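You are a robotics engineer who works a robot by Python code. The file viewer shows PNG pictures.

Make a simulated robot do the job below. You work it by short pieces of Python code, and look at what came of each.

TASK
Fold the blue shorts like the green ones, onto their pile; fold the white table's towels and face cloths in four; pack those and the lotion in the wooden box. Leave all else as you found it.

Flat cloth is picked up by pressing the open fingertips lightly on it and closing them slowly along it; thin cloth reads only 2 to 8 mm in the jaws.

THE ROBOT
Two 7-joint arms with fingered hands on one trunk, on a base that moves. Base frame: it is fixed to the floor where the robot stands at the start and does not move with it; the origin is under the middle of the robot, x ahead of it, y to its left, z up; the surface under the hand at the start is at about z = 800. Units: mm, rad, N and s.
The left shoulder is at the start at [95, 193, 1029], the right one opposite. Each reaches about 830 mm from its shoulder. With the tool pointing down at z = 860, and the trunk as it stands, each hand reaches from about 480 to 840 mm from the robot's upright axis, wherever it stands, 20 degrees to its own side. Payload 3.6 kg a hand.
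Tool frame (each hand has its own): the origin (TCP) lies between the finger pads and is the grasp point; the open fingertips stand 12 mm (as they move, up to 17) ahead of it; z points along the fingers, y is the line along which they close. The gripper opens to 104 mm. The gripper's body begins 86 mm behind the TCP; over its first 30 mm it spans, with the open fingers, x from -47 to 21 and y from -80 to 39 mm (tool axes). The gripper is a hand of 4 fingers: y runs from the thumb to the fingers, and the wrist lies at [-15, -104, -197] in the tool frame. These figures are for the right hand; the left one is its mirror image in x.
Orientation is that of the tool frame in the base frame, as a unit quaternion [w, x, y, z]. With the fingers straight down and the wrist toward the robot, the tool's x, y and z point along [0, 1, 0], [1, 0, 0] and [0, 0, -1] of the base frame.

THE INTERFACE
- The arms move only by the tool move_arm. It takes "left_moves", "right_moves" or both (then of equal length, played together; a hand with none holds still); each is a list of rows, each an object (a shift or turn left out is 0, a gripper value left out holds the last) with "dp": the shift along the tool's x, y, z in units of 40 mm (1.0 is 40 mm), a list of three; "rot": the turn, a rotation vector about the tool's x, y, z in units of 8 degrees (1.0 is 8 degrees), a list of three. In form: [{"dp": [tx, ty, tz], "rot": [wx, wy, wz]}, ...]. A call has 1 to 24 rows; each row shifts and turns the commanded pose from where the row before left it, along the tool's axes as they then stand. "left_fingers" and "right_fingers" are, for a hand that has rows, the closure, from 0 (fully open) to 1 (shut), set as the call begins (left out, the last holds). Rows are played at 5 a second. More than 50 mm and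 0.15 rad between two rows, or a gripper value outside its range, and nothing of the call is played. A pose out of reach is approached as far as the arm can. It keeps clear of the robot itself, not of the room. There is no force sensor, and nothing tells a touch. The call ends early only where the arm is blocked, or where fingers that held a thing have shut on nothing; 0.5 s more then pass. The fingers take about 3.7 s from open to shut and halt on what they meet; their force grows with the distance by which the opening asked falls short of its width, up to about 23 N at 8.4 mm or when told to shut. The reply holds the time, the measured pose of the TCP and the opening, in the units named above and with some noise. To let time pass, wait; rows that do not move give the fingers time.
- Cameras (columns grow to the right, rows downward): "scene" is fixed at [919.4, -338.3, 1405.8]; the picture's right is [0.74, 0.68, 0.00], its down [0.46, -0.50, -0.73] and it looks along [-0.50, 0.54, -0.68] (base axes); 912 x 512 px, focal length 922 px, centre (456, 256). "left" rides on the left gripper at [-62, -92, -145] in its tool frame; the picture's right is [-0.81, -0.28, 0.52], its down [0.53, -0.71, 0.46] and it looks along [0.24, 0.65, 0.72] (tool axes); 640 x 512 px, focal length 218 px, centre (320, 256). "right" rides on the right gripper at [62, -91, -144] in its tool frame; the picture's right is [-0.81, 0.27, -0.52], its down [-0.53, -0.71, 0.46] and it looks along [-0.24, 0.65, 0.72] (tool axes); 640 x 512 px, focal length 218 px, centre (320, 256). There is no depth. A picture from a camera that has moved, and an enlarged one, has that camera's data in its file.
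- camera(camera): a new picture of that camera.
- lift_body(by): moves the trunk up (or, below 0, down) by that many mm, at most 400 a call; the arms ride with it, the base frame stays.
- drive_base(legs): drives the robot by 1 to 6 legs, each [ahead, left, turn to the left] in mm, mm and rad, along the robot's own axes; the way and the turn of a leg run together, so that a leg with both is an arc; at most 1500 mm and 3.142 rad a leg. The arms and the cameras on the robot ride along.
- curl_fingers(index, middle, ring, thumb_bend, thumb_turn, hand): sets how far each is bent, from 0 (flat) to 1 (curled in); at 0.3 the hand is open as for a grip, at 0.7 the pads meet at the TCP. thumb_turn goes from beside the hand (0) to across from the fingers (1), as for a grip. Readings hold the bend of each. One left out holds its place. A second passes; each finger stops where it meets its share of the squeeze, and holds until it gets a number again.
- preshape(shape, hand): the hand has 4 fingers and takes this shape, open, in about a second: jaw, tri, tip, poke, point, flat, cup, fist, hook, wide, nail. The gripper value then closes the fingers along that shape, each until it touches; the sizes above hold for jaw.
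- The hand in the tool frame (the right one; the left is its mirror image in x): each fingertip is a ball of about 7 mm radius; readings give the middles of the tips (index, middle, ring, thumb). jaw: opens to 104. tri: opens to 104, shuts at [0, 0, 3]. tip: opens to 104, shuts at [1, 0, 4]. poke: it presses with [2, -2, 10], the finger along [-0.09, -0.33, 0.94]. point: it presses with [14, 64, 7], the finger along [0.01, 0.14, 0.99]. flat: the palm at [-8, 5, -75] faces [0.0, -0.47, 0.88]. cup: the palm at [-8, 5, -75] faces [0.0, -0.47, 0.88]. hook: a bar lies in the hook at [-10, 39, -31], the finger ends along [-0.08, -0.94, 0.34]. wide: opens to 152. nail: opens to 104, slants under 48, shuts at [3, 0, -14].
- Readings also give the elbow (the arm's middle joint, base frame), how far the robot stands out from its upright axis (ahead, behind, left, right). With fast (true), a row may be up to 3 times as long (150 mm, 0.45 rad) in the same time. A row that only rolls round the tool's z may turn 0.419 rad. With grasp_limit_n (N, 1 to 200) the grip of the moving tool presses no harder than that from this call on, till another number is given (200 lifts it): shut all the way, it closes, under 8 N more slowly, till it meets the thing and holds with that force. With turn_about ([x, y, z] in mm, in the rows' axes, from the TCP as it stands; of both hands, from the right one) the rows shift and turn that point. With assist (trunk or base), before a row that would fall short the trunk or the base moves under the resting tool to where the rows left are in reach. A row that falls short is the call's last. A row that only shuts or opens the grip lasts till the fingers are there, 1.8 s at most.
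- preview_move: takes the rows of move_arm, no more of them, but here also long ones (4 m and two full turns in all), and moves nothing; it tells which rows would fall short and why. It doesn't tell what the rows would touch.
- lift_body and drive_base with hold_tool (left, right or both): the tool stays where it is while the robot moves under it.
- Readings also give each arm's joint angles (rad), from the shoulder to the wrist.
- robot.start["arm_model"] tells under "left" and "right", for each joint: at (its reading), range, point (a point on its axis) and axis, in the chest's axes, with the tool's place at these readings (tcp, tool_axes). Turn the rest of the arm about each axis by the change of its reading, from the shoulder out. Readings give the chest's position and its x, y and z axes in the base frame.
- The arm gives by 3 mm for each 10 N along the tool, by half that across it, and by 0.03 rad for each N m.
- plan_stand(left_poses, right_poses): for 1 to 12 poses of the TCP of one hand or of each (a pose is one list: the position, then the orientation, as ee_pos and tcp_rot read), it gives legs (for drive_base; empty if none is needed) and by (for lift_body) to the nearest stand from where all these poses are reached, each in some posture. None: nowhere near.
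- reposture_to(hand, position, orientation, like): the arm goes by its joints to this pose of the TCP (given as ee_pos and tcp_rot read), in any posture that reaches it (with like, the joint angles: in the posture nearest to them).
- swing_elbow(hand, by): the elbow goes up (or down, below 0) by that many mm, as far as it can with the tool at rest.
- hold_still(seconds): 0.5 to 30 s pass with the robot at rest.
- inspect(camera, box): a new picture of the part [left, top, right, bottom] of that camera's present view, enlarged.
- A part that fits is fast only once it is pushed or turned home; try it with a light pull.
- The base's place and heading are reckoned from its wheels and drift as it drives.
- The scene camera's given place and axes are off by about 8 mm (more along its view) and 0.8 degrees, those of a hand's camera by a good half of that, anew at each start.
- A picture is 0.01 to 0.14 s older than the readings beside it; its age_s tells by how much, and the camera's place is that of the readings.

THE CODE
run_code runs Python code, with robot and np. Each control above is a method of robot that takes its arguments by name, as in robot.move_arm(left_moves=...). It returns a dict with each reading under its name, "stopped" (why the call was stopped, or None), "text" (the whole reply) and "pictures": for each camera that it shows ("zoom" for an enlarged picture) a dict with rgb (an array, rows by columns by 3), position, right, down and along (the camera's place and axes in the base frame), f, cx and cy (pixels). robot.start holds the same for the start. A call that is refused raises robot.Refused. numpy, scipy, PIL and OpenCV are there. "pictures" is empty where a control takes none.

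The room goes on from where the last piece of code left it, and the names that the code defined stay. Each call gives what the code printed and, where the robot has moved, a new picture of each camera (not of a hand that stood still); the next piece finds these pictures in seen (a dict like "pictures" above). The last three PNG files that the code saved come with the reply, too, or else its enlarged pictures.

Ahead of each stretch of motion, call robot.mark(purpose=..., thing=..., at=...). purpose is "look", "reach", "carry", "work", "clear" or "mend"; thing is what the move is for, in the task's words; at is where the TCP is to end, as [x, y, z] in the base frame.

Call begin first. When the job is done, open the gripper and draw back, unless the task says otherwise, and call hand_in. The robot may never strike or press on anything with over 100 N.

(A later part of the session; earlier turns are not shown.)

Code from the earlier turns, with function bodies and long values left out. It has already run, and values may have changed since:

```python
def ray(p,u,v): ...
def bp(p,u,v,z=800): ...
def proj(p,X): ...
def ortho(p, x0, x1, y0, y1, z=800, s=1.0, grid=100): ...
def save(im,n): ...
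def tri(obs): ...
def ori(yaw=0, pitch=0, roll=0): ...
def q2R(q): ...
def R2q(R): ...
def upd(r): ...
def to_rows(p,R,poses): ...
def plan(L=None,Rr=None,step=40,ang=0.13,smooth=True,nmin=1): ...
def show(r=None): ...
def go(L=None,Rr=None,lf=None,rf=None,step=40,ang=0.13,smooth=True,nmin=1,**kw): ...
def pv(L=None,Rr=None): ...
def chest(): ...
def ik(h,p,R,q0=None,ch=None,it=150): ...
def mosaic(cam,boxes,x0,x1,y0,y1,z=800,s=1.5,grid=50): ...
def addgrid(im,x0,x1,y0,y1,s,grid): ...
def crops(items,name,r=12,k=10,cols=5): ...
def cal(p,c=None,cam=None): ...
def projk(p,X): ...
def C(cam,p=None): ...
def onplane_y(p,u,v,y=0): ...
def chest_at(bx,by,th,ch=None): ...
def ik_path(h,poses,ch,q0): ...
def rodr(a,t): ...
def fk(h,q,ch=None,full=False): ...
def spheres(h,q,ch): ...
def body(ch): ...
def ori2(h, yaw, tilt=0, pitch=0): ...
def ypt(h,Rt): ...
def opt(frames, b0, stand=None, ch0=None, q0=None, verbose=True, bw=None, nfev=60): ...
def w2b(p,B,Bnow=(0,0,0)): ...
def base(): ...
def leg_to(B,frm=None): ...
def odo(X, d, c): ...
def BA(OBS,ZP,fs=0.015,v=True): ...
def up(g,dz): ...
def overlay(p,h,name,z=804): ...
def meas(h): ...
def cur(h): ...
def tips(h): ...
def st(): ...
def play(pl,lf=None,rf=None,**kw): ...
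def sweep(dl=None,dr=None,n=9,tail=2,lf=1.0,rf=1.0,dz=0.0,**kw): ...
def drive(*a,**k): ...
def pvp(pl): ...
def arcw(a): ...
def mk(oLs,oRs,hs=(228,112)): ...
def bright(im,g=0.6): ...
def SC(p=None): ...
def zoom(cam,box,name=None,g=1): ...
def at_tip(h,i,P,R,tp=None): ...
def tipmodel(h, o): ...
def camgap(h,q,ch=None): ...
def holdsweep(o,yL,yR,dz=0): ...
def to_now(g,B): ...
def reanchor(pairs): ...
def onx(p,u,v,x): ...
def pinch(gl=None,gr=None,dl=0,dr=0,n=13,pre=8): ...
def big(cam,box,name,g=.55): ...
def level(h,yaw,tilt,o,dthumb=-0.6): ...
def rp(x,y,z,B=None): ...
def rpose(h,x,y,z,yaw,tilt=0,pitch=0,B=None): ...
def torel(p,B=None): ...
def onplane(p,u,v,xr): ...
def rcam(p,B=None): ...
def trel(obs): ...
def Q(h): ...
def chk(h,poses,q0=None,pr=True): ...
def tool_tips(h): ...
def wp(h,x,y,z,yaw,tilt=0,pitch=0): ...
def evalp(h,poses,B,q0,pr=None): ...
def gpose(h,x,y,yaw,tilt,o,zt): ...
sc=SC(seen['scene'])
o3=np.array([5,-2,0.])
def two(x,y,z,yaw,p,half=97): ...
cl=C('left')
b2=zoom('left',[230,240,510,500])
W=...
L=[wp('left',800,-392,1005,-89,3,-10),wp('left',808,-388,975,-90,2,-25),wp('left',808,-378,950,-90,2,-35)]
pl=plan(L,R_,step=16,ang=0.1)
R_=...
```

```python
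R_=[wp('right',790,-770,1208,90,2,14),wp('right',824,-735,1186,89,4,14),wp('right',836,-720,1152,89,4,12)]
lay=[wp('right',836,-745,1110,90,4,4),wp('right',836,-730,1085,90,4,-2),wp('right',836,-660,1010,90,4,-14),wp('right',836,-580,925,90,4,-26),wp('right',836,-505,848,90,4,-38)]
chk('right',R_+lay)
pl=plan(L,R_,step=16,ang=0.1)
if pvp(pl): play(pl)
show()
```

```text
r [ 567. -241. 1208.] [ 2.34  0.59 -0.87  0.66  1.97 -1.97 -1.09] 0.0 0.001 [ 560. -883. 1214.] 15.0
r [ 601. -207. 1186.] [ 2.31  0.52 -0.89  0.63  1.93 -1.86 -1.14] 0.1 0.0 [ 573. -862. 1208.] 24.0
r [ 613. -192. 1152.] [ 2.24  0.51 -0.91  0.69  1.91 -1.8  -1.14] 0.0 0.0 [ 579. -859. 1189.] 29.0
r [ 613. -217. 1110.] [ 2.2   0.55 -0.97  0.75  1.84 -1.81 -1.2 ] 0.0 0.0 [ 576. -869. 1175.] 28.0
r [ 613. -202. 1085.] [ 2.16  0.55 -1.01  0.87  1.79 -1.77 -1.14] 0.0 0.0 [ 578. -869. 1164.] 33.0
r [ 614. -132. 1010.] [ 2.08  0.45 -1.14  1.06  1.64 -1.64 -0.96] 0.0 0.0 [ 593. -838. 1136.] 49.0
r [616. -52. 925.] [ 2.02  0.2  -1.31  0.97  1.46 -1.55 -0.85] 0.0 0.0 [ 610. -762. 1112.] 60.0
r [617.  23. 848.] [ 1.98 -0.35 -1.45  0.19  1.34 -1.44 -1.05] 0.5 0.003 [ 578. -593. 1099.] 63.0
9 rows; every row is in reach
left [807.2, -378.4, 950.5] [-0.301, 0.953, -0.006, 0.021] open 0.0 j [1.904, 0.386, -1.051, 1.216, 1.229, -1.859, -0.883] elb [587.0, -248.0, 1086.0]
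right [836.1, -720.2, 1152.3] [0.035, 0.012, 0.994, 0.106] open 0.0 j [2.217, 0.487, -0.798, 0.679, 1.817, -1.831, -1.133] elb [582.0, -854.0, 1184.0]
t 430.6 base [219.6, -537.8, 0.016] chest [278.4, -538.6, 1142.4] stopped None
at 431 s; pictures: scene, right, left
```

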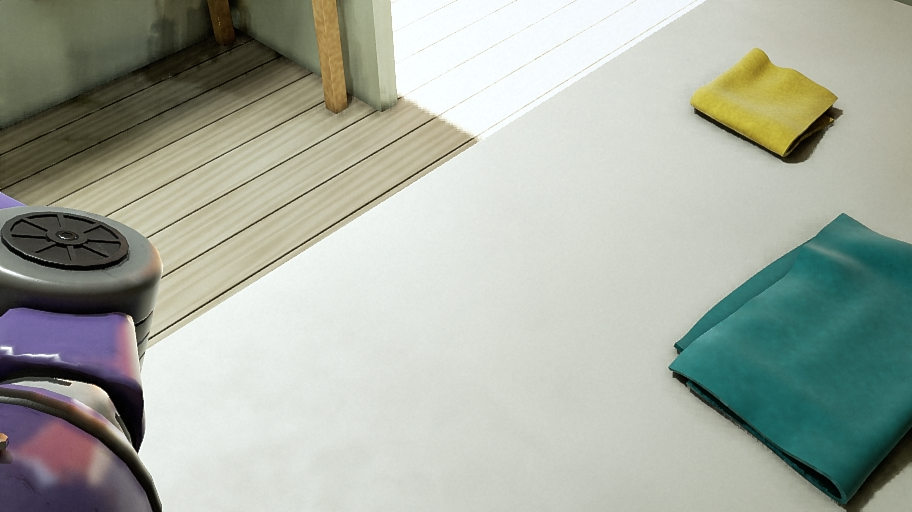

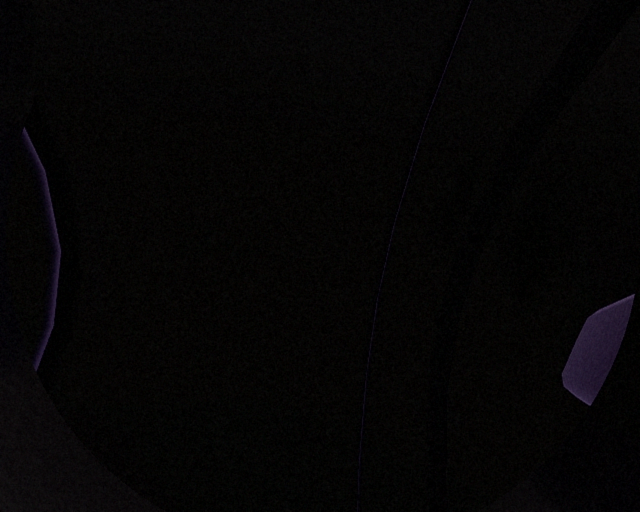

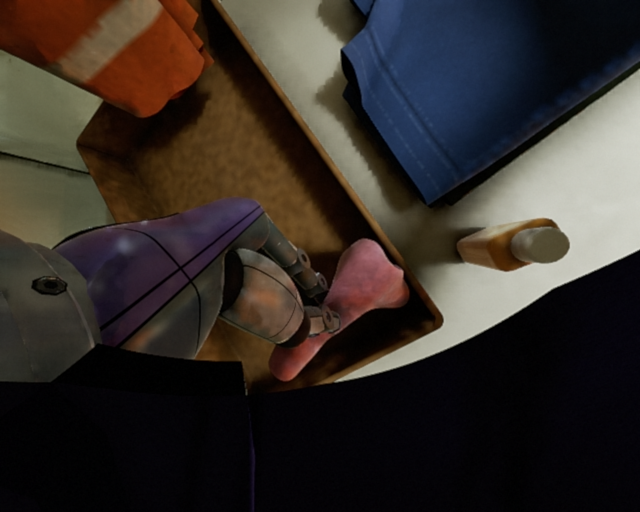

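```python
for z in (890,905,920,935,950): print(z,np.round(bp(sc,797,18,z)-o3),np.round(bp(sc,742,3,z)-o3))
b2=zoom('left',[250,210,450,400]); save(bright(b2['rgb'],0.45),'z.png')
```

```text
890 [557. 639. 890.] [492. 629. 890.]
905 [568. 612. 905.] [504. 601. 905.]
920 [578. 584. 920.] [516. 574. 920.]
935 [589. 556. 935.] [529. 546. 935.]
950 [599. 528. 950.] [541. 519. 950.]
at 433 s; pictures: z.png
```

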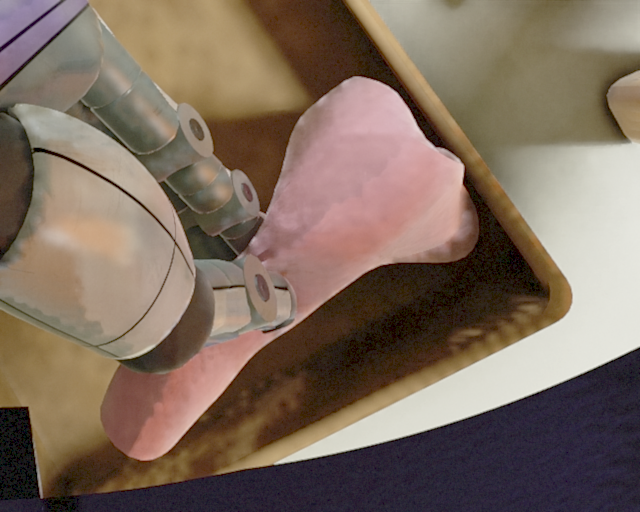

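```python
for nm,s in dict(trail_tube=(455,250),lead_tube=(450,160),kink=(360,85)).items(): print(nm,[np.round(bp(b2,*s,z)) for z in (830,850,870,930)])
print(np.round(bp(b2,548,298,881)))
```

```text
trail_tube [array([ 766., -321.,  830.]), array([ 764., -326.,  850.]), array([ 762., -331.,  870.]), array([ 756., -345.,  930.])]
lead_tube [array([ 745., -357.,  830.]), array([ 744., -359.,  850.]), array([ 744., -361.,  870.]), array([ 742., -368.,  930.])]
kink [array([ 759., -408.,  830.]), array([ 758., -407.,  850.]), array([ 756., -406.,  870.]), array([ 751., -402.,  930.])]
[ 743. -303.  881.]
at 433 s; pictures: none, as the robot has not moved
```

```python
W=[wp('left',813,y,z,-90,2,p) for y,z,p in [(-368,938,-37),(-384,922,-39),(-418,902,-40),(-458,866,-42),(-482,843,-43)]]
pl=plan(W,None,step=15)
if pvp(pl): play(pl)
st()
b2=zoom('left',[230,220,470,430]); save(bright(b2['rgb'],0.45),'z.png')
```

```text
12 rows; every row is in reach
left [ 813.5 -482.   842.5] d [0. 0. 0.] [-89.8   1.7 -42.9] open 0.0 j [1.824, 0.028, -1.236, 0.864, 1.054, -1.681, -0.833]
   tips [[807.8, -480.8, 837.8], [821.2, -480.5, 839.0], [841.9, -482.4, 842.8], [810.7, -467.5, 849.8]]
right [ 836.2 -719.9 1151.9] d [0. 0. 0.] [89.1  4.  12.3] open 0.0 j [2.215, 0.487, -0.796, 0.684, 1.817, -1.829, -1.131]
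   tips [[830.4, -713.9, 1147.8], [850.6, -715.4, 1147.8], [862.7, -719.5, 1153.1], [837.3, -732.2, 1146.2]]
t 435.5 base [ 219.6 -537.8    0.9] stopped None
at 435 s; pictures: scene, left, z.png
```

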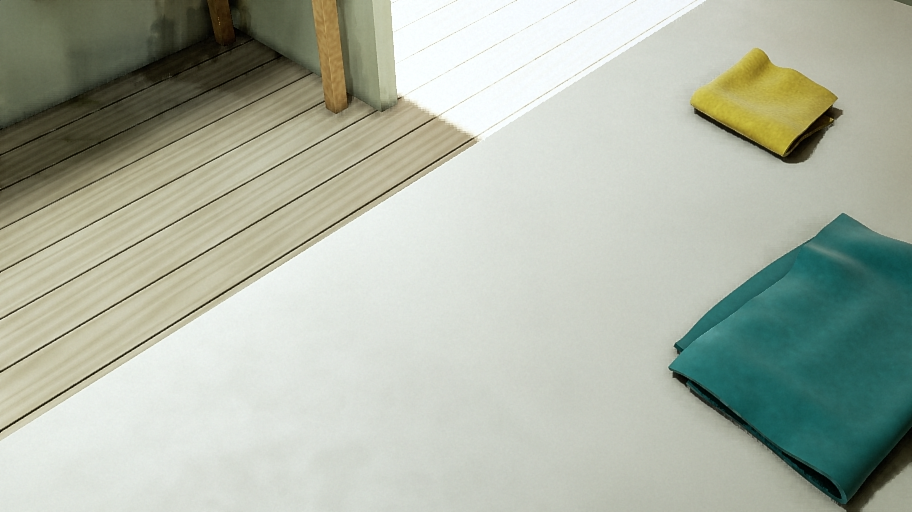

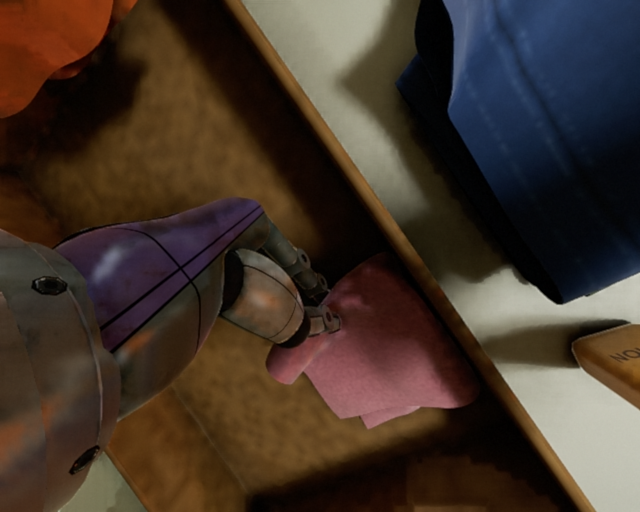

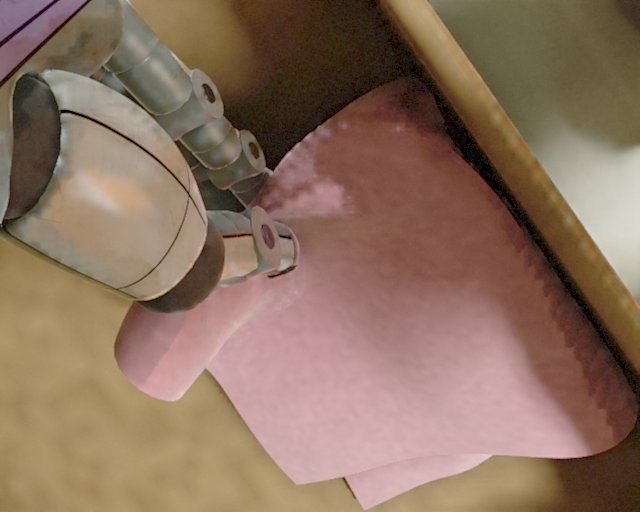

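```python
print([np.round(bp(b2,*s,822)) for s in [(365,508),(297,484),(620,440)]])
robot.mark(purpose='clear',thing='pink face cloth',at=[850.,-330.,1000.])
play(plan([wp('left',813,-484,844,-90,2,-43),wp('left',813,-493,849,-90,2,-41)],None,step=3,nmin=7),lf=0.64)
W=[wp('left',813,-516,866,-90,2,-34),wp('left',813,-512,915,-88,4,-20),wp('left',815,-430,975,-82,8,-5),wp('left',820,-340,1000,-76,12,5)]
chk('left',W)
pl=plan(W,None,step=24)
if pvp(pl): play(pl)
show()
```

```text
[array([ 853., -354.,  822.]), array([ 872., -374.,  822.]), array([ 759., -342.,  822.])]
l [594.  12. 866.] [ 1.83  0.03 -1.15  0.91  1.12 -1.66 -0.81] 0.0 0.0 [ 598. -358. 1060.] 57.0
l [594.  16. 915.] [ 1.82  0.19 -0.99  1.14  1.23 -1.64 -0.77] 0.1 0.001 [ 595. -307. 1059.] 59.0
l [597.  98. 975.] [ 1.75  0.48 -0.77  1.38  1.39 -1.59 -0.77] 0.0 0.0 [ 566. -216. 1052.] 60.0
l [ 603.  188. 1000.] [ 1.65  0.7  -0.59  1.44  1.51 -1.51 -0.87] 0.0 0.0 [ 524. -154. 1044.] 61.0
12 rows; every row is in reach
left [819.3, -339.6, 999.3] [0.031, 0.986, 0.127, 0.108] open 38.1 j [1.639, 0.698, -0.579, 1.447, 1.504, -1.513, -0.864] elb [524.0, -154.0, 1042.0]
right [836.2, -719.9, 1151.8] [0.035, 0.012, 0.994, 0.107] open 0.0 j [2.215, 0.487, -0.796, 0.684, 1.817, -1.829, -1.131] elb [581.0, -855.0, 1183.0]
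t 440.0 base [219.6, -537.8, 0.016] chest [278.6, -538.6, 1142.6] stopped None
at 440 s; pictures: scene, left
```

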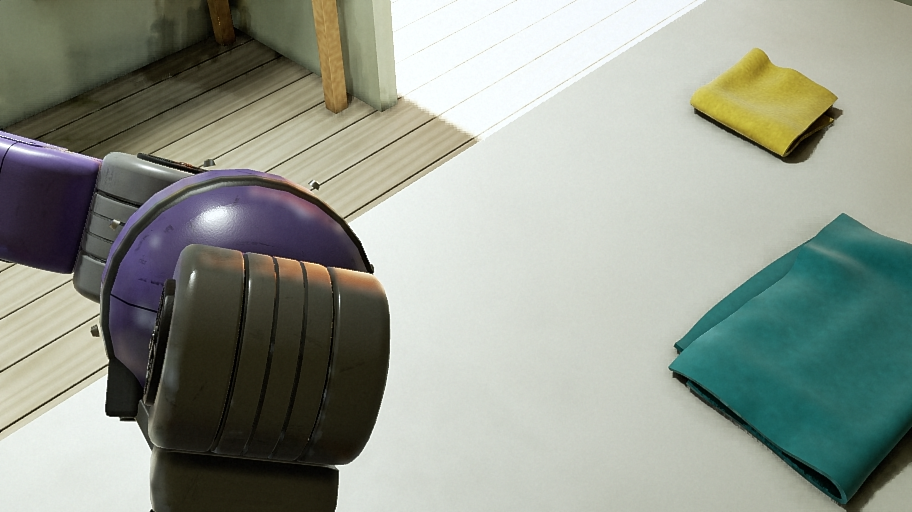

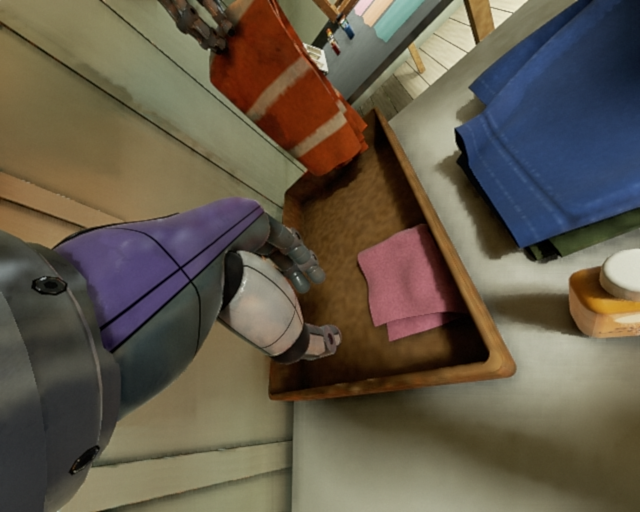

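```python
cl=C('left')
b2=zoom('left',[335,205,495,355]); b3=zoom('left',[270,80,410,200])
save(bright(np.hstack([b2['rgb'],b3['rgb']]),0.5),'z.png')
save(bright(ortho(cl,720,1060,-820,-280,825,1.8,50),0.5),'o.png')
for s in [(367,147),(322,176),(366,128),(305,168)]: print(s,[np.round(bp(cl,*s,z)) for z in (850,865,880,895)])
```

```text
(367, 147) [array([ 794., -747.,  850.]), array([ 789., -721.,  865.]), array([ 784., -694.,  880.]), array([ 779., -668.,  895.])]
(322, 176) [array([ 930., -783.,  850.]), array([ 918., -755.,  865.]), array([ 905., -726.,  880.]), array([ 893., -698.,  895.])]
(366, 128) [array([ 782., -819.,  850.]), array([ 778., -789.,  865.]), array([ 774., -758.,  880.]), array([ 770., -727.,  895.])]
(305, 168) [array([ 996., -894.,  850.]), array([ 980., -860.,  865.]), array([ 964., -825.,  880.]), array([ 948., -790.,  895.])]
at 441 s; pictures: z.png, o.png
```

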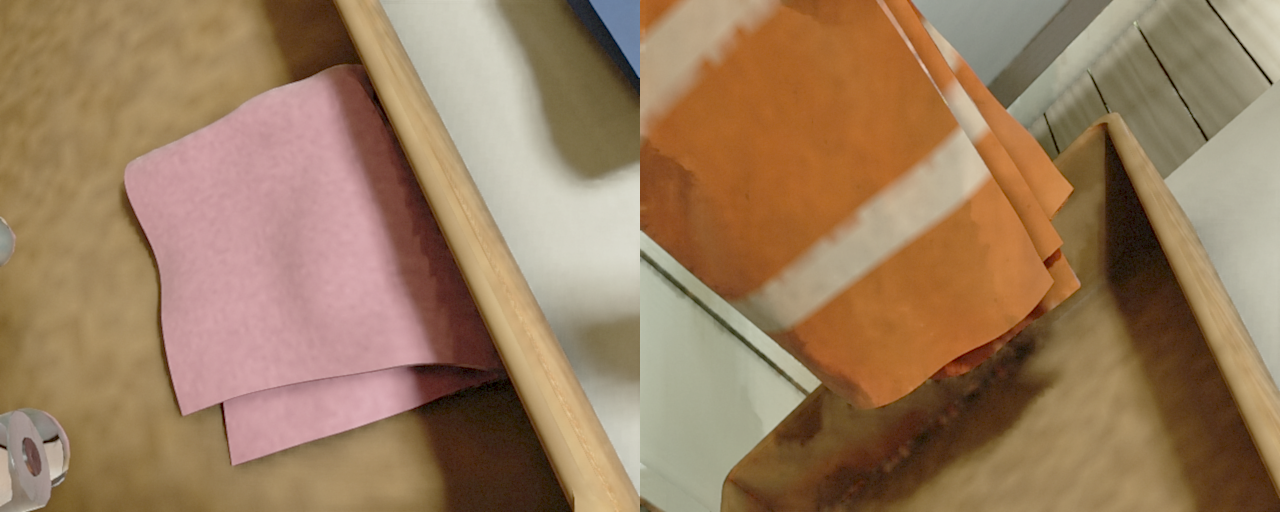

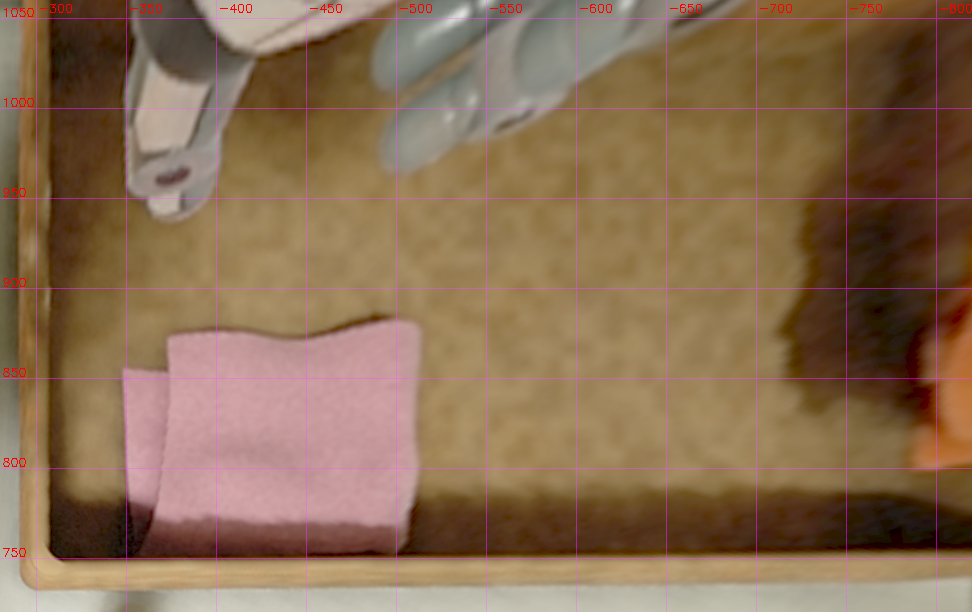

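```python
Rl=ori2('left',-90,3,-10); tp=Rl.apply(tipmodel('left',42))
Pl=np.array([812,-464,831.5])-tp[3]; print(Pl,np.round(Pl+tp,1)); gl=(Pl,Rl)
W=[wp('left',815,-440,960,-86,6,-4),wp('left',812,-488,890,-90,3,-9),up(gl,12)]
robot.mark(purpose='mend',thing='pink face cloth',at=list(map(float,Pl)))
pl=plan(W,None,step=24)
if pvp(pl):
    play(pl,lf=0.595); go([gl],None,step=5); st()
    b2=zoom('left',[230,220,470,430]); save(bright(b2['rgb'],0.45),'z.png')
```

```text
[ 811.32676882 -492.63873237  829.79336345] [[ 805.5 -520.   820.8]
 [ 822.  -520.1  821.5]
 [ 838.8 -521.6  825.9]
 [ 812.  -464.   831.5]]
11 rows; every row is in reach
left [ 811.6 -493.   830.4] d [ 0.3 -0.4  0.6] [-89.7   3.1 -10.4] open 41.7 j [1.614, 0.283, -0.929, 1.145, 1.272, -1.454, -0.948]
   tips [[806.1, -519.2, 821.6], [823.1, -520.2, 822.0], [839.0, -522.0, 826.2], [811.6, -463.9, 832.8]]
right [ 836.1 -720.1 1151.9] d [0. 0. 0.] [89.   3.9 12.3] open 0.0 j [2.211, 0.489, -0.796, 0.686, 1.817, -1.827, -1.131]
   tips [[830.2, -714.1, 1147.8], [850.5, -715.6, 1147.8], [862.6, -719.7, 1153.0], [837.2, -732.4, 1146.2]]
t 444.5 base [ 219.6 -537.9    0.9] stopped None
at 445 s; pictures: scene, left, z.png
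```

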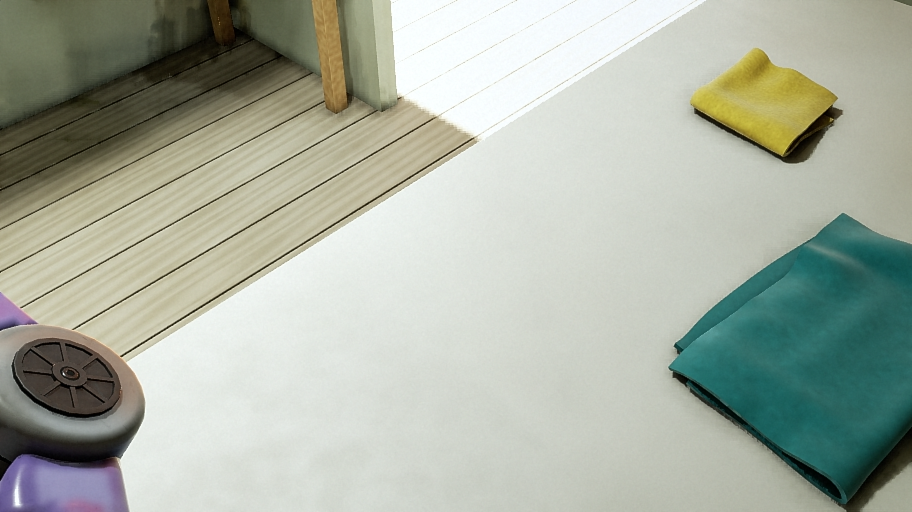

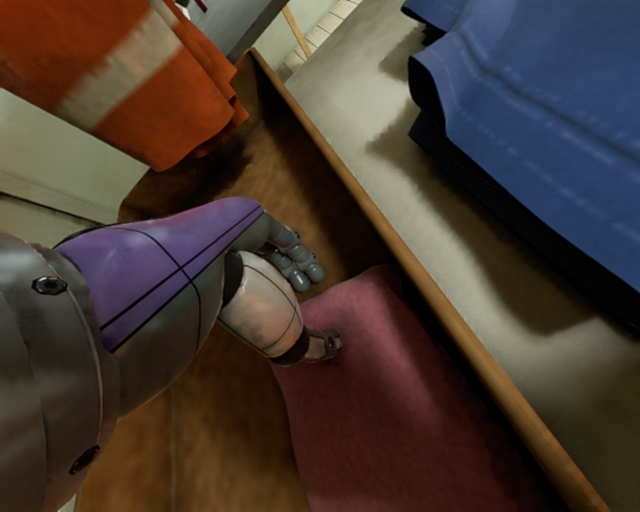

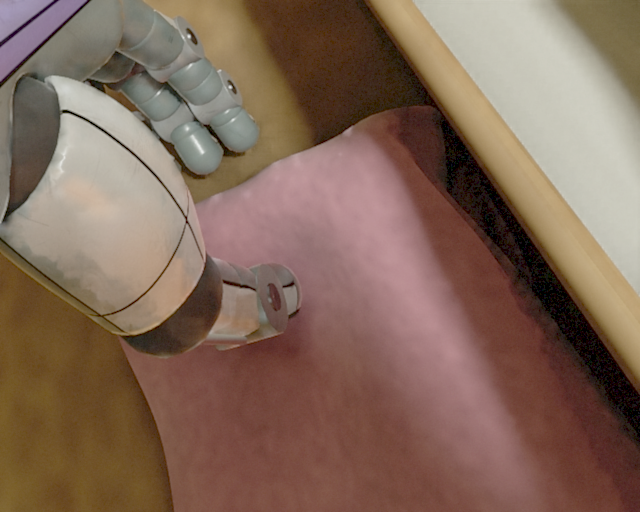

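```python
print([np.round(bp(b2,*s,824)) for s in [(270,170),(200,203),(350,130)]])
go([up(gl,-2.5)],None,step=5); st()
sweep(dl=-14,dr=None,n=9,tail=2,dz=4.0,rf=None); print(tool_tips('left'))
W=[wp('left',812,-470,880,-90,3,-10),wp('left',812,-440,935,-90,2,-18),wp('left',813,-395,952,-90,2,-30)]
pl=plan(W,None,step=18)
if pvp(pl): play(pl)
st(); print(tool_tips('left'))
b2=zoom('left',[230,200,470,410]); save(bright(b2['rgb'],0.45),'z.png')
```

```text
[array([ 801., -502.,  824.]), array([ 831., -506.,  824.]), array([ 771., -499.,  824.])]
left [ 811.8 -492.9  828.4] d [ 0.5 -0.3  1.1] [-89.7   3.1 -10.4] open 42.3 j [1.611, 0.281, -0.929, 1.141, 1.271, -1.45, -0.951]
   tips [[806.3, -519.1, 819.6], [823.3, -520.1, 820.0], [839.2, -521.9, 824.2], [811.8, -463.8, 830.8]]
right [ 836.2 -720.  1151.8] d [0. 0. 0.] [89.   3.9 12.3] open 0.0 j [2.211, 0.489, -0.796, 0.686, 1.817, -1.827, -1.131]
   tips [[830.3, -714.0, 1147.7], [850.6, -715.5, 1147.7], [862.7, -719.6, 1152.9], [837.3, -732.3, 1146.1]]
t 445.4 base [ 219.6 -537.8    0.9] stopped None
[[ -5.2   3.8   4.6]
 [ 11.    3.4   3.5]
 [ 28.2   0.2   0. ]
 [  0.2 -10.7   4. ]]
9 rows; every row is in reach
left [ 813.  -395.4  953.1] d [0. 0. 0.] [-89.8   1.9 -30.4] open 0.0 j [1.906, 0.356, -1.014, 1.164, 1.26, -1.831, -0.892]
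   tips [[806.5, -396.2, 947.3], [823.1, -395.8, 948.6], [840.7, -395.0, 954.4], [813.3, -384.1, 955.1]]
right [ 836.2 -719.9 1151.8] d [0. 0. 0.] [89.   3.9 12.3] open 0.0 j [2.217, 0.487, -0.796, 0.682, 1.817, -1.829, -1.131]
   tips [[830.3, -713.9, 1147.7], [850.6, -715.4, 1147.7], [862.7, -719.5, 1152.9], [837.3, -732.2, 1146.1]]
t 450.2 base [ 219.6 -537.8    0.9] stopped None
[[ -6.7   3.6   4.4]
 [ 10.    2.6   4. ]
 [ 27.7  -0.9  -0. ]
 [  0.2 -10.7   4. ]]
at 451 s; pictures: scene, left, z.png
```

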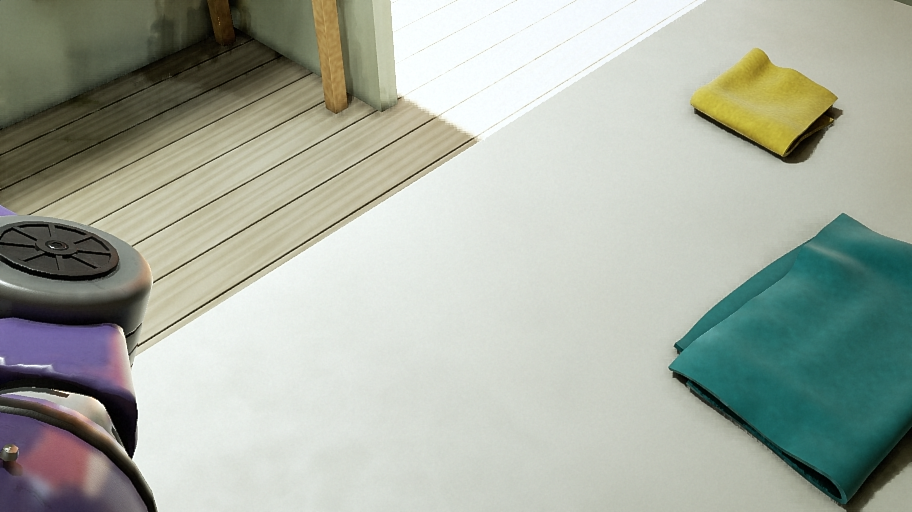

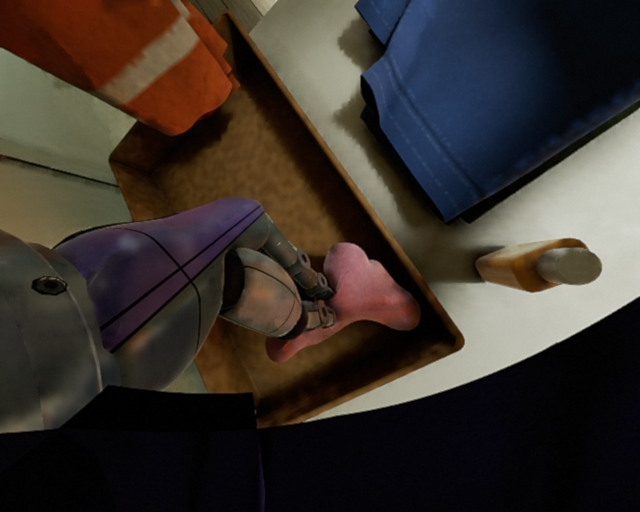

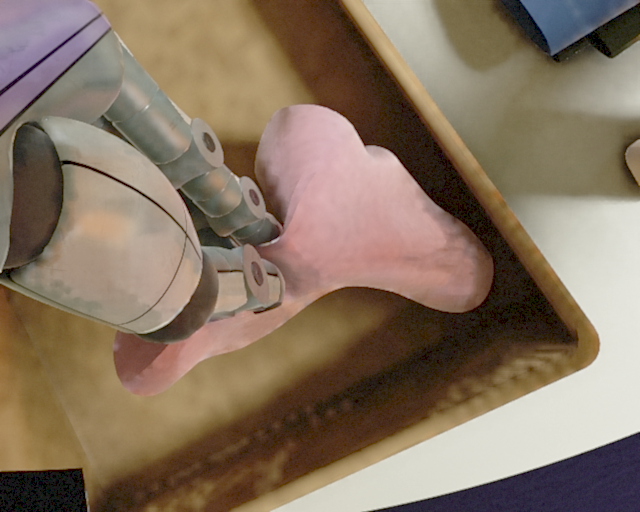

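```python
for nm,s in dict(trail_tube=(460,280),mid=(388,160),blob=(305,128),far=(145,372)).items(): print(nm,[np.round(bp(b2,*s,z)) for z in (830,850,870,900,930,945)])
b3=zoom('left',[310,230,430,340]); save(bright(b3['rgb'],0.5),'z.png')
```

```text
trail_tube [array([ 771., -332.,  830.]), array([ 769., -336.,  850.]), array([ 767., -340.,  870.]), array([ 765., -347.,  900.]), array([ 762., -353.,  930.]), array([ 761., -356.,  945.])]
mid [array([ 768., -401.,  830.]), array([ 766., -400.,  850.]), array([ 765., -400.,  870.]), array([ 762., -399.,  900.]), array([ 760., -398.,  930.]), array([ 758., -398.,  945.])]
blob [array([ 796., -439.,  830.]), array([ 792., -436.,  850.]), array([ 789., -433.,  870.]), array([ 783., -428.,  900.]), array([ 778., -424.,  930.]), array([ 775., -421.,  945.])]
far [array([ 959., -370.,  830.]), array([ 944., -372.,  850.]), array([ 929., -373.,  870.]), array([ 907., -376.,  900.]), array([ 885., -378.,  930.]), array([ 874., -379.,  945.])]
at 451 s; pictures: z.png
```

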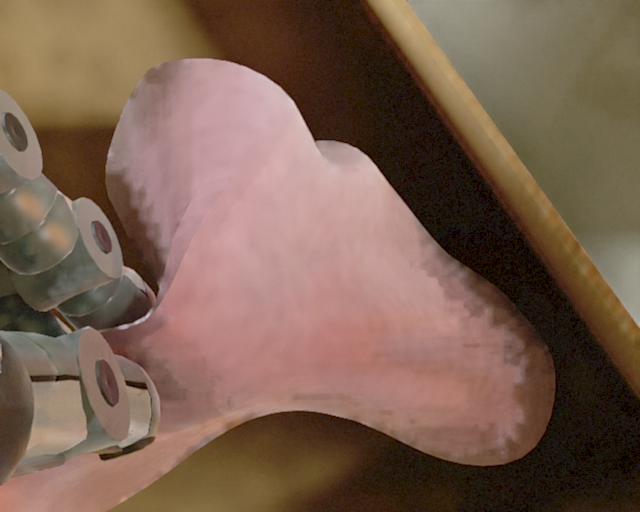

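```python
W=[wp('left',812,y,z,-90,2,p) for y,z,p in [(-350,952,-38),(-338,942,-41),(-346,932,-41),(-386,921,-41),(-420,899,-42),(-450,866,-43),(-468,841,-43)]]
pl=plan(W,None,step=15)
if pvp(pl): play(pl)
st()
b2=zoom('left',[230,220,470,430]); save(bright(b2['rgb'],0.45),'z.png')
```

```text
16 rows; every row is in reach
left [ 811.4 -468.9  841. ] d [0. 0. 0.] [-90.    1.8 -42.7] open 0.0 j [1.824, 0.086, -1.26, 0.934, 1.086, -1.676, -0.817]
   tips [[804.2, -469.0, 835.3], [821.9, -467.3, 836.7], [839.1, -468.9, 842.3], [811.7, -458.3, 845.3]]
right [ 836.2 -719.8 1151.9] d [0. 0. 0.] [89.1  4.  12.3] open 0.0 j [2.215, 0.487, -0.796, 0.684, 1.817, -1.829, -1.131]
   tips [[830.4, -713.8, 1147.8], [850.6, -715.3, 1147.8], [862.7, -719.4, 1153.1], [837.3, -732.1, 1146.2]]
t 455.0 base [ 219.6 -537.8    0.9] stopped None
at 455 s; pictures: scene, left, z.png
```

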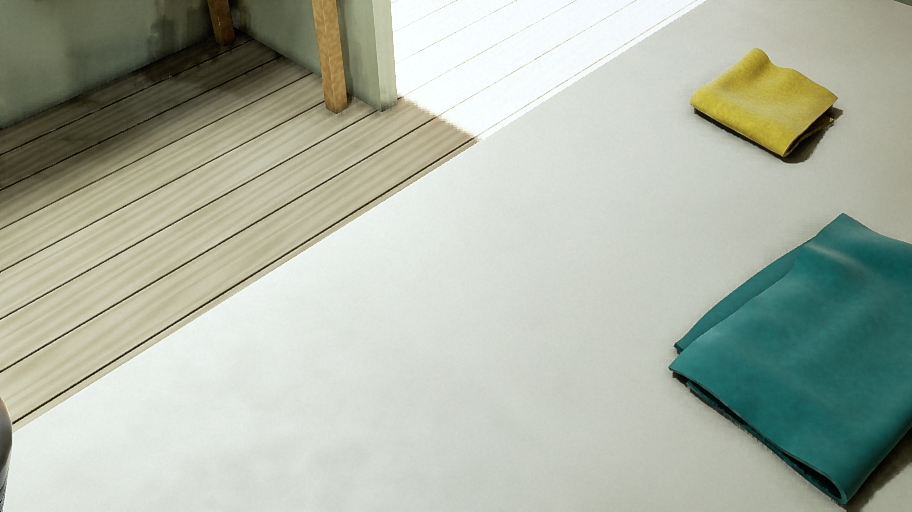

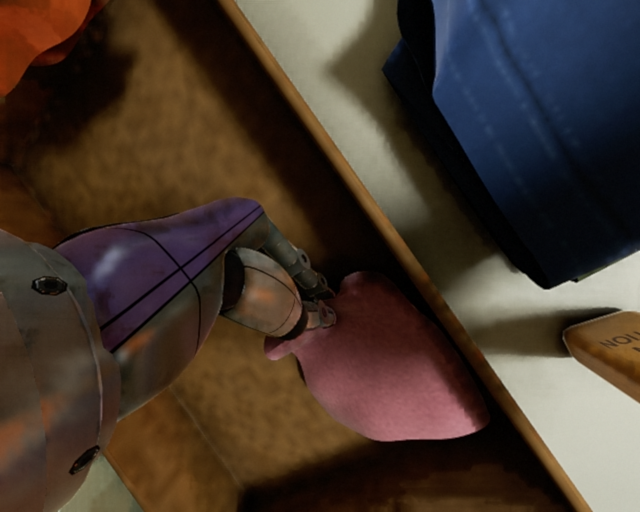

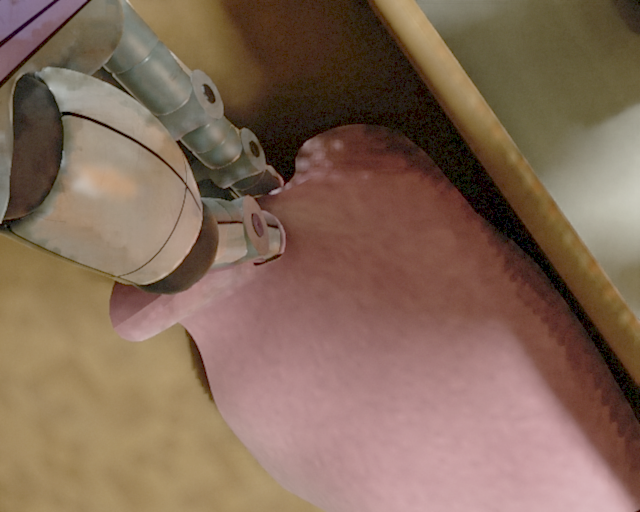

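```python
b2=zoom('left',[250,255,510,465]); save(bright(b2['rgb'],0.45),'z.png')
cl=C('left'); print(cl['position'])
for s in [(380,441),(430,439),(488,418),(325,412),(300,365)]: print(s,[np.round(bp(cl,*s,z)) for z in (815,840,865)])
```

```text
[ 742.78154846 -502.28952311 1006.07538618]
(380, 441) [array([ 852., -320.,  815.]), array([ 838., -344.,  840.]), array([ 824., -368.,  865.])]
(430, 439) [array([ 809., -305.,  815.]), array([ 800., -331.,  840.]), array([ 792., -357.,  865.])]
(488, 418) [array([ 755., -305.,  815.]), array([ 754., -331.,  840.]), array([ 752., -357.,  865.])]
(325, 412) [array([ 884., -369.,  815.]), array([ 865., -386.,  840.]), array([ 847., -404.,  865.])]
(300, 365) [array([ 876., -423.,  815.]), array([ 859., -433.,  840.]), array([ 841., -444.,  865.])]
at 455 s; pictures: z.png
```

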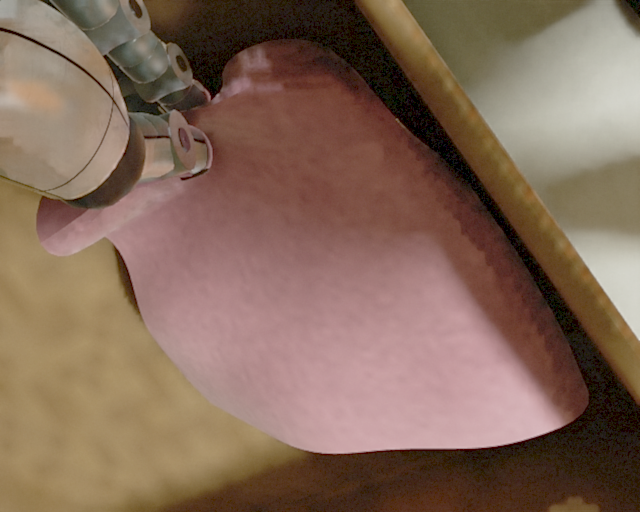

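```python
pl=plan([wp('left',812,-498,839,-90,2,-43)],None,step=8)
if pvp(pl): play(pl)
st()
b2=zoom('left',[250,255,510,465]); save(bright(b2['rgb'],0.45),'z.png')
```

```text
4 rows; every row is in reach
left [ 812.2 -497.9  839. ] d [0. 0. 0.] [-89.6   2.3 -43.1] open 0.0 j [1.834, -0.01, -1.267, 0.834, 1.066, -1.656, -0.815]
   tips [[805.1, -498.0, 833.2], [822.8, -496.2, 834.8], [839.9, -497.8, 840.4], [812.5, -487.4, 843.4]]
right [ 836.2 -719.9 1151.9] d [0. 0. 0.] [89.   3.9 12.3] open 0.0 j [2.215, 0.487, -0.796, 0.684, 1.817, -1.829, -1.131]
   tips [[830.3, -713.9, 1147.8], [850.6, -715.4, 1147.8], [862.7, -719.5, 1153.0], [837.3, -732.2, 1146.2]]
t 456.3 base [ 219.6 -537.8    0.9] stopped None
at 456 s; pictures: scene, left, z.png
```

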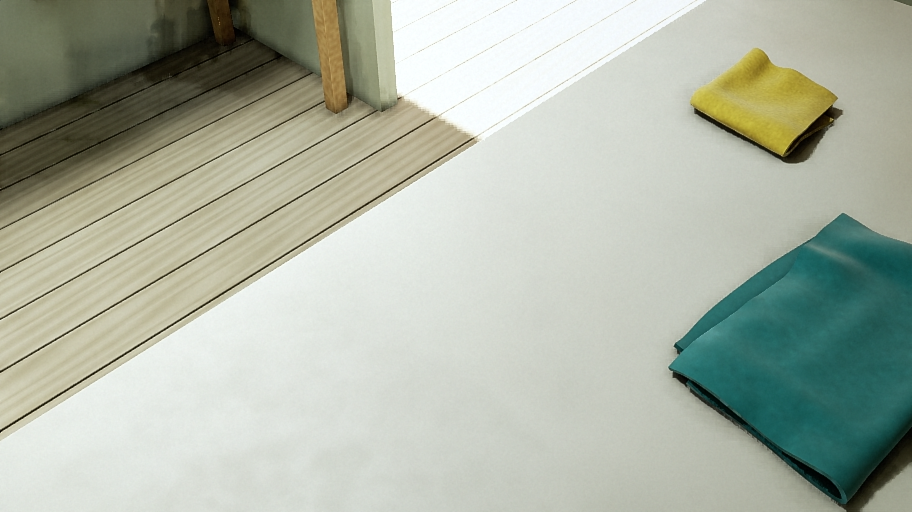

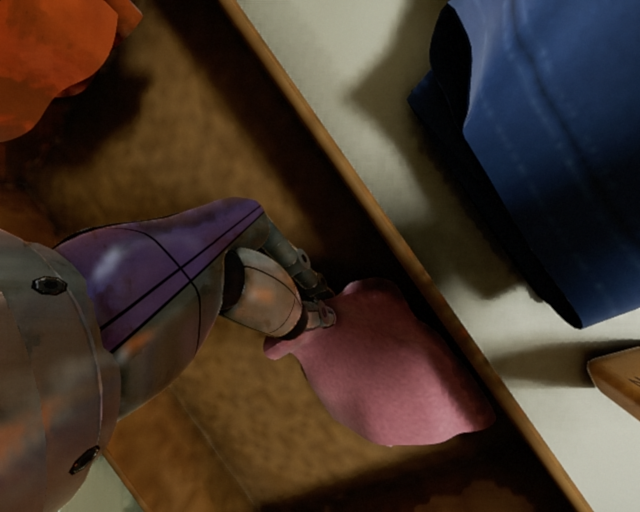

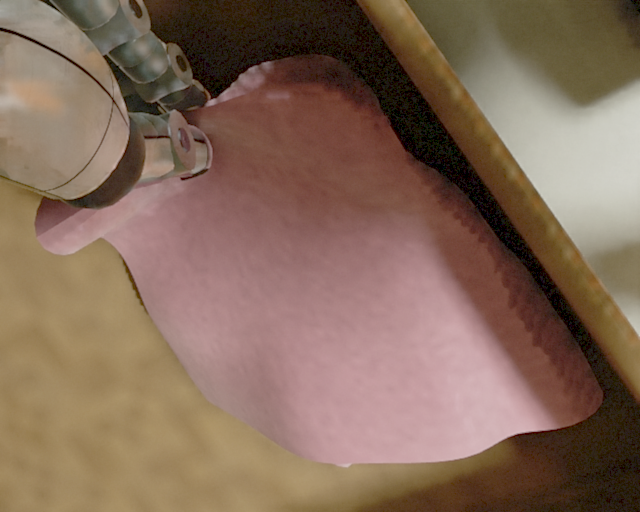

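```python
robot.mark(purpose='clear',thing='pink face cloth',at=[850.,-340.,960.])
play(plan([wp('left',812,-500,842,-90,2,-43),wp('left',812,-508,847,-90,2,-41)],None,step=3,nmin=7),lf=0.64)
W=[wp('left',813,-528,866,-90,2,-34),wp('left',820,-520,920,-88,4,-18),wp('left',860,-430,965,-84,8,5),wp('left',905,-365,965,-82,10,20)]
chk('left',W)
pl=plan(W,None,step=24)
if pvp(pl): play(pl)
show()
b2=zoom('left',[320,200,500,360]); save(bright(b2['rgb'],0.45),'z.png')
```

```text
l [593.   0. 866.] [ 1.85  0.   -1.17  0.87  1.14 -1.64 -0.81] 0.0 0.0 [ 598. -369. 1065.] 58.0
l [601.   8. 920.] [ 1.84  0.17 -1.    1.09  1.27 -1.61 -0.79] 0.0 0.0 [ 597. -312. 1065.] 60.0
l [642.  98. 965.] [ 1.76  0.42 -0.73  1.09  1.5  -1.49 -1.03] 0.1 0.0 [ 574. -232. 1054.] 59.0
l [688. 162. 965.] [ 1.81  0.42 -0.58  0.65  1.66 -1.47 -1.42] 0.0 0.0 [ 578. -231. 1070.] 60.0
12 rows; every row is in reach
left [904.7, -364.6, 965.1] [0.17, 0.977, 0.085, 0.096] open 37.2 j [1.803, 0.412, -0.565, 0.646, 1.648, -1.475, -1.422] elb [578.0, -231.0, 1069.0]
right [836.1, -720.2, 1151.8] [0.036, 0.012, 0.994, 0.107] open 0.0 j [2.213, 0.489, -0.796, 0.686, 1.817, -1.827, -1.131] elb [581.0, -855.0, 1184.0]
t 461.2 base [219.6, -537.9, 0.016] chest [278.4, -538.7, 1143.0] stopped None
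at 462 s; pictures: scene, left, z.png
```

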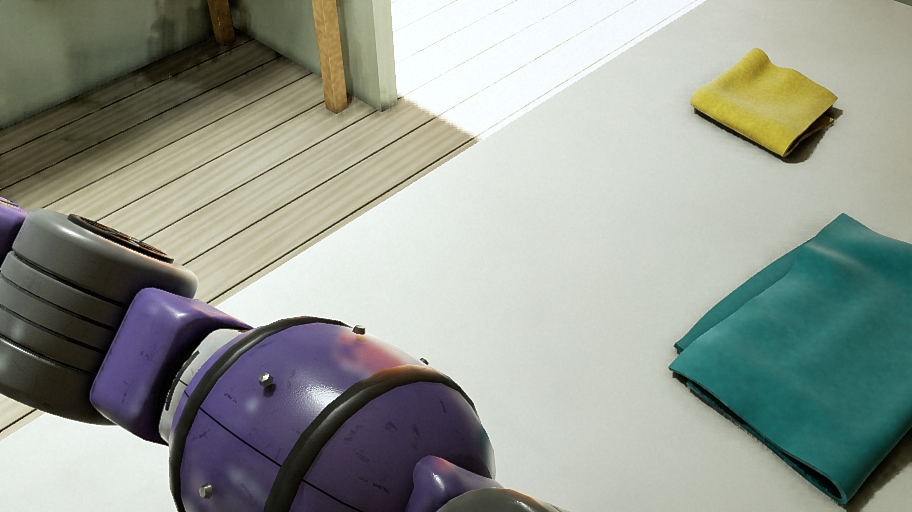

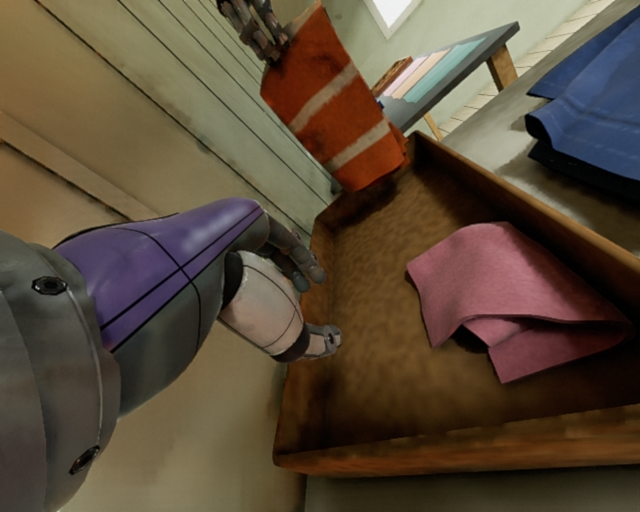

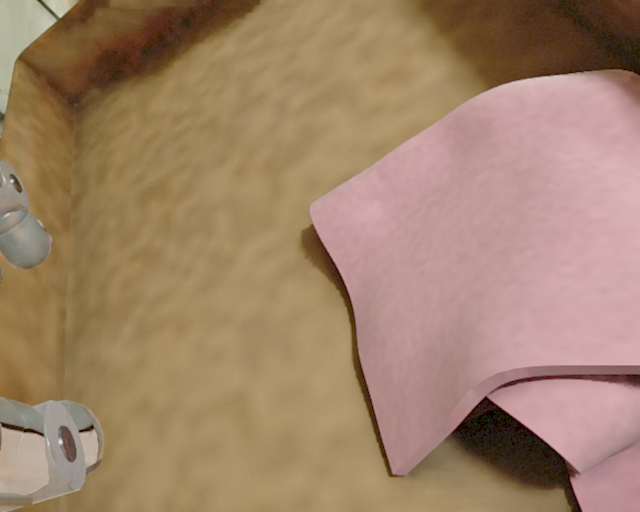

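```python
cl=C('left')
b2=zoom('left',[395,205,640,400]); save(bright(b2['rgb'],0.45),'z.png')
save(bright(ortho(cl,720,940,-580,-280,825,2.5,50),0.5),'o.png')
for nm,s in dict(top_outer=(433,347),in1=(489,346),in2=(502,383),tube=(630,325),crease_far=(407,266),kink=(500,222),hump=(465,318)).items(): print(nm,[np.round(bp(cl,*s,z)) for z in (815,830,845,860)])
```

```text
top_outer [array([ 881., -387.,  815.]), array([ 876., -379.,  830.]), array([ 871., -371.,  845.]), array([ 866., -362.,  860.])]
in1 [array([ 831., -371.,  815.]), array([ 829., -364.,  830.]), array([ 827., -357.,  845.]), array([ 825., -349.,  860.])]
in2 [array([ 836., -340.,  815.]), array([ 834., -335.,  830.]), array([ 832., -329.,  845.]), array([ 830., -324.,  860.])]
tube [array([ 746., -357.,  815.]), array([ 749., -351.,  830.]), array([ 752., -344.,  845.]), array([ 756., -338.,  860.])]
crease_far [array([ 877., -520.,  815.]), array([ 873., -504.,  830.]), array([ 868., -487.,  845.]), array([ 863., -471.,  860.])]
kink [array([ 751., -508.,  815.]), array([ 754., -492.,  830.]), array([ 757., -476.,  845.]), array([ 760., -461.,  860.])]
hump [array([ 838., -406.,  815.]), array([ 836., -396.,  830.]), array([ 834., -387.,  845.]), array([ 831., -377.,  860.])]
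at 462 s; pictures: z.png, o.png
```

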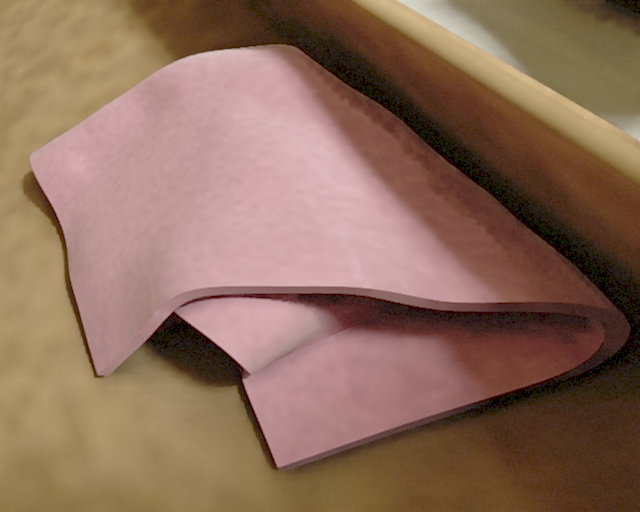

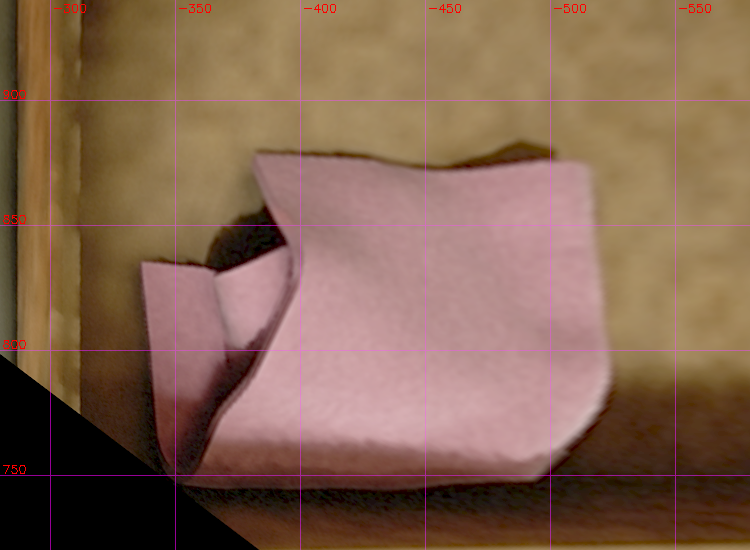

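```python
bA=b2
W=[wp('left',840,-372,930,-90,6,15),wp('left',793,-380,892,-94,3,12)]
chk('left',W)
robot.mark(purpose='mend',thing='pink face cloth',at=[792.,-382.,850.])
pl=plan(W,None,step=20)
if pvp(pl): play(pl)
st()
b2=zoom('left',[250,250,450,410]); save(bright(b2['rgb'],0.45),'z.png')
```

```text
l [623. 156. 930.] [ 1.64  0.51 -0.59  0.98  1.67 -1.58 -1.32] 0.0 0.0 [ 553. -205. 1028.] 50.0
l [576. 149. 892.] [ 1.51  0.56 -0.61  1.19  1.68 -1.59 -1.27] 0.1 0.0 [ 529. -190.  999.] 48.0
7 rows; every row is in reach
left [ 793.6 -380.   890.8] d [0. 0. 0.] [-94.    3.6  11.9] open 37.2 j [1.515, 0.581, -0.642, 1.194, 1.7, -1.566, -1.272]
   tips [[786.6, -406.4, 891.4], [803.1, -406.5, 892.7], [819.8, -407.4, 898.3], [795.6, -354.4, 882.7]]
right [ 836.1 -719.9 1151.9] d [0. 0. 0.] [89.   3.9 12.3] open 0.0 j [2.215, 0.489, -0.796, 0.684, 1.817, -1.829, -1.131]
   tips [[830.2, -713.9, 1147.8], [850.5, -715.4, 1147.8], [862.6, -719.5, 1153.0], [837.2, -732.2, 1146.2]]
t 463.7 base [ 219.6 -537.8    0.9] stopped None
at 464 s; pictures: scene, left, z.png
```

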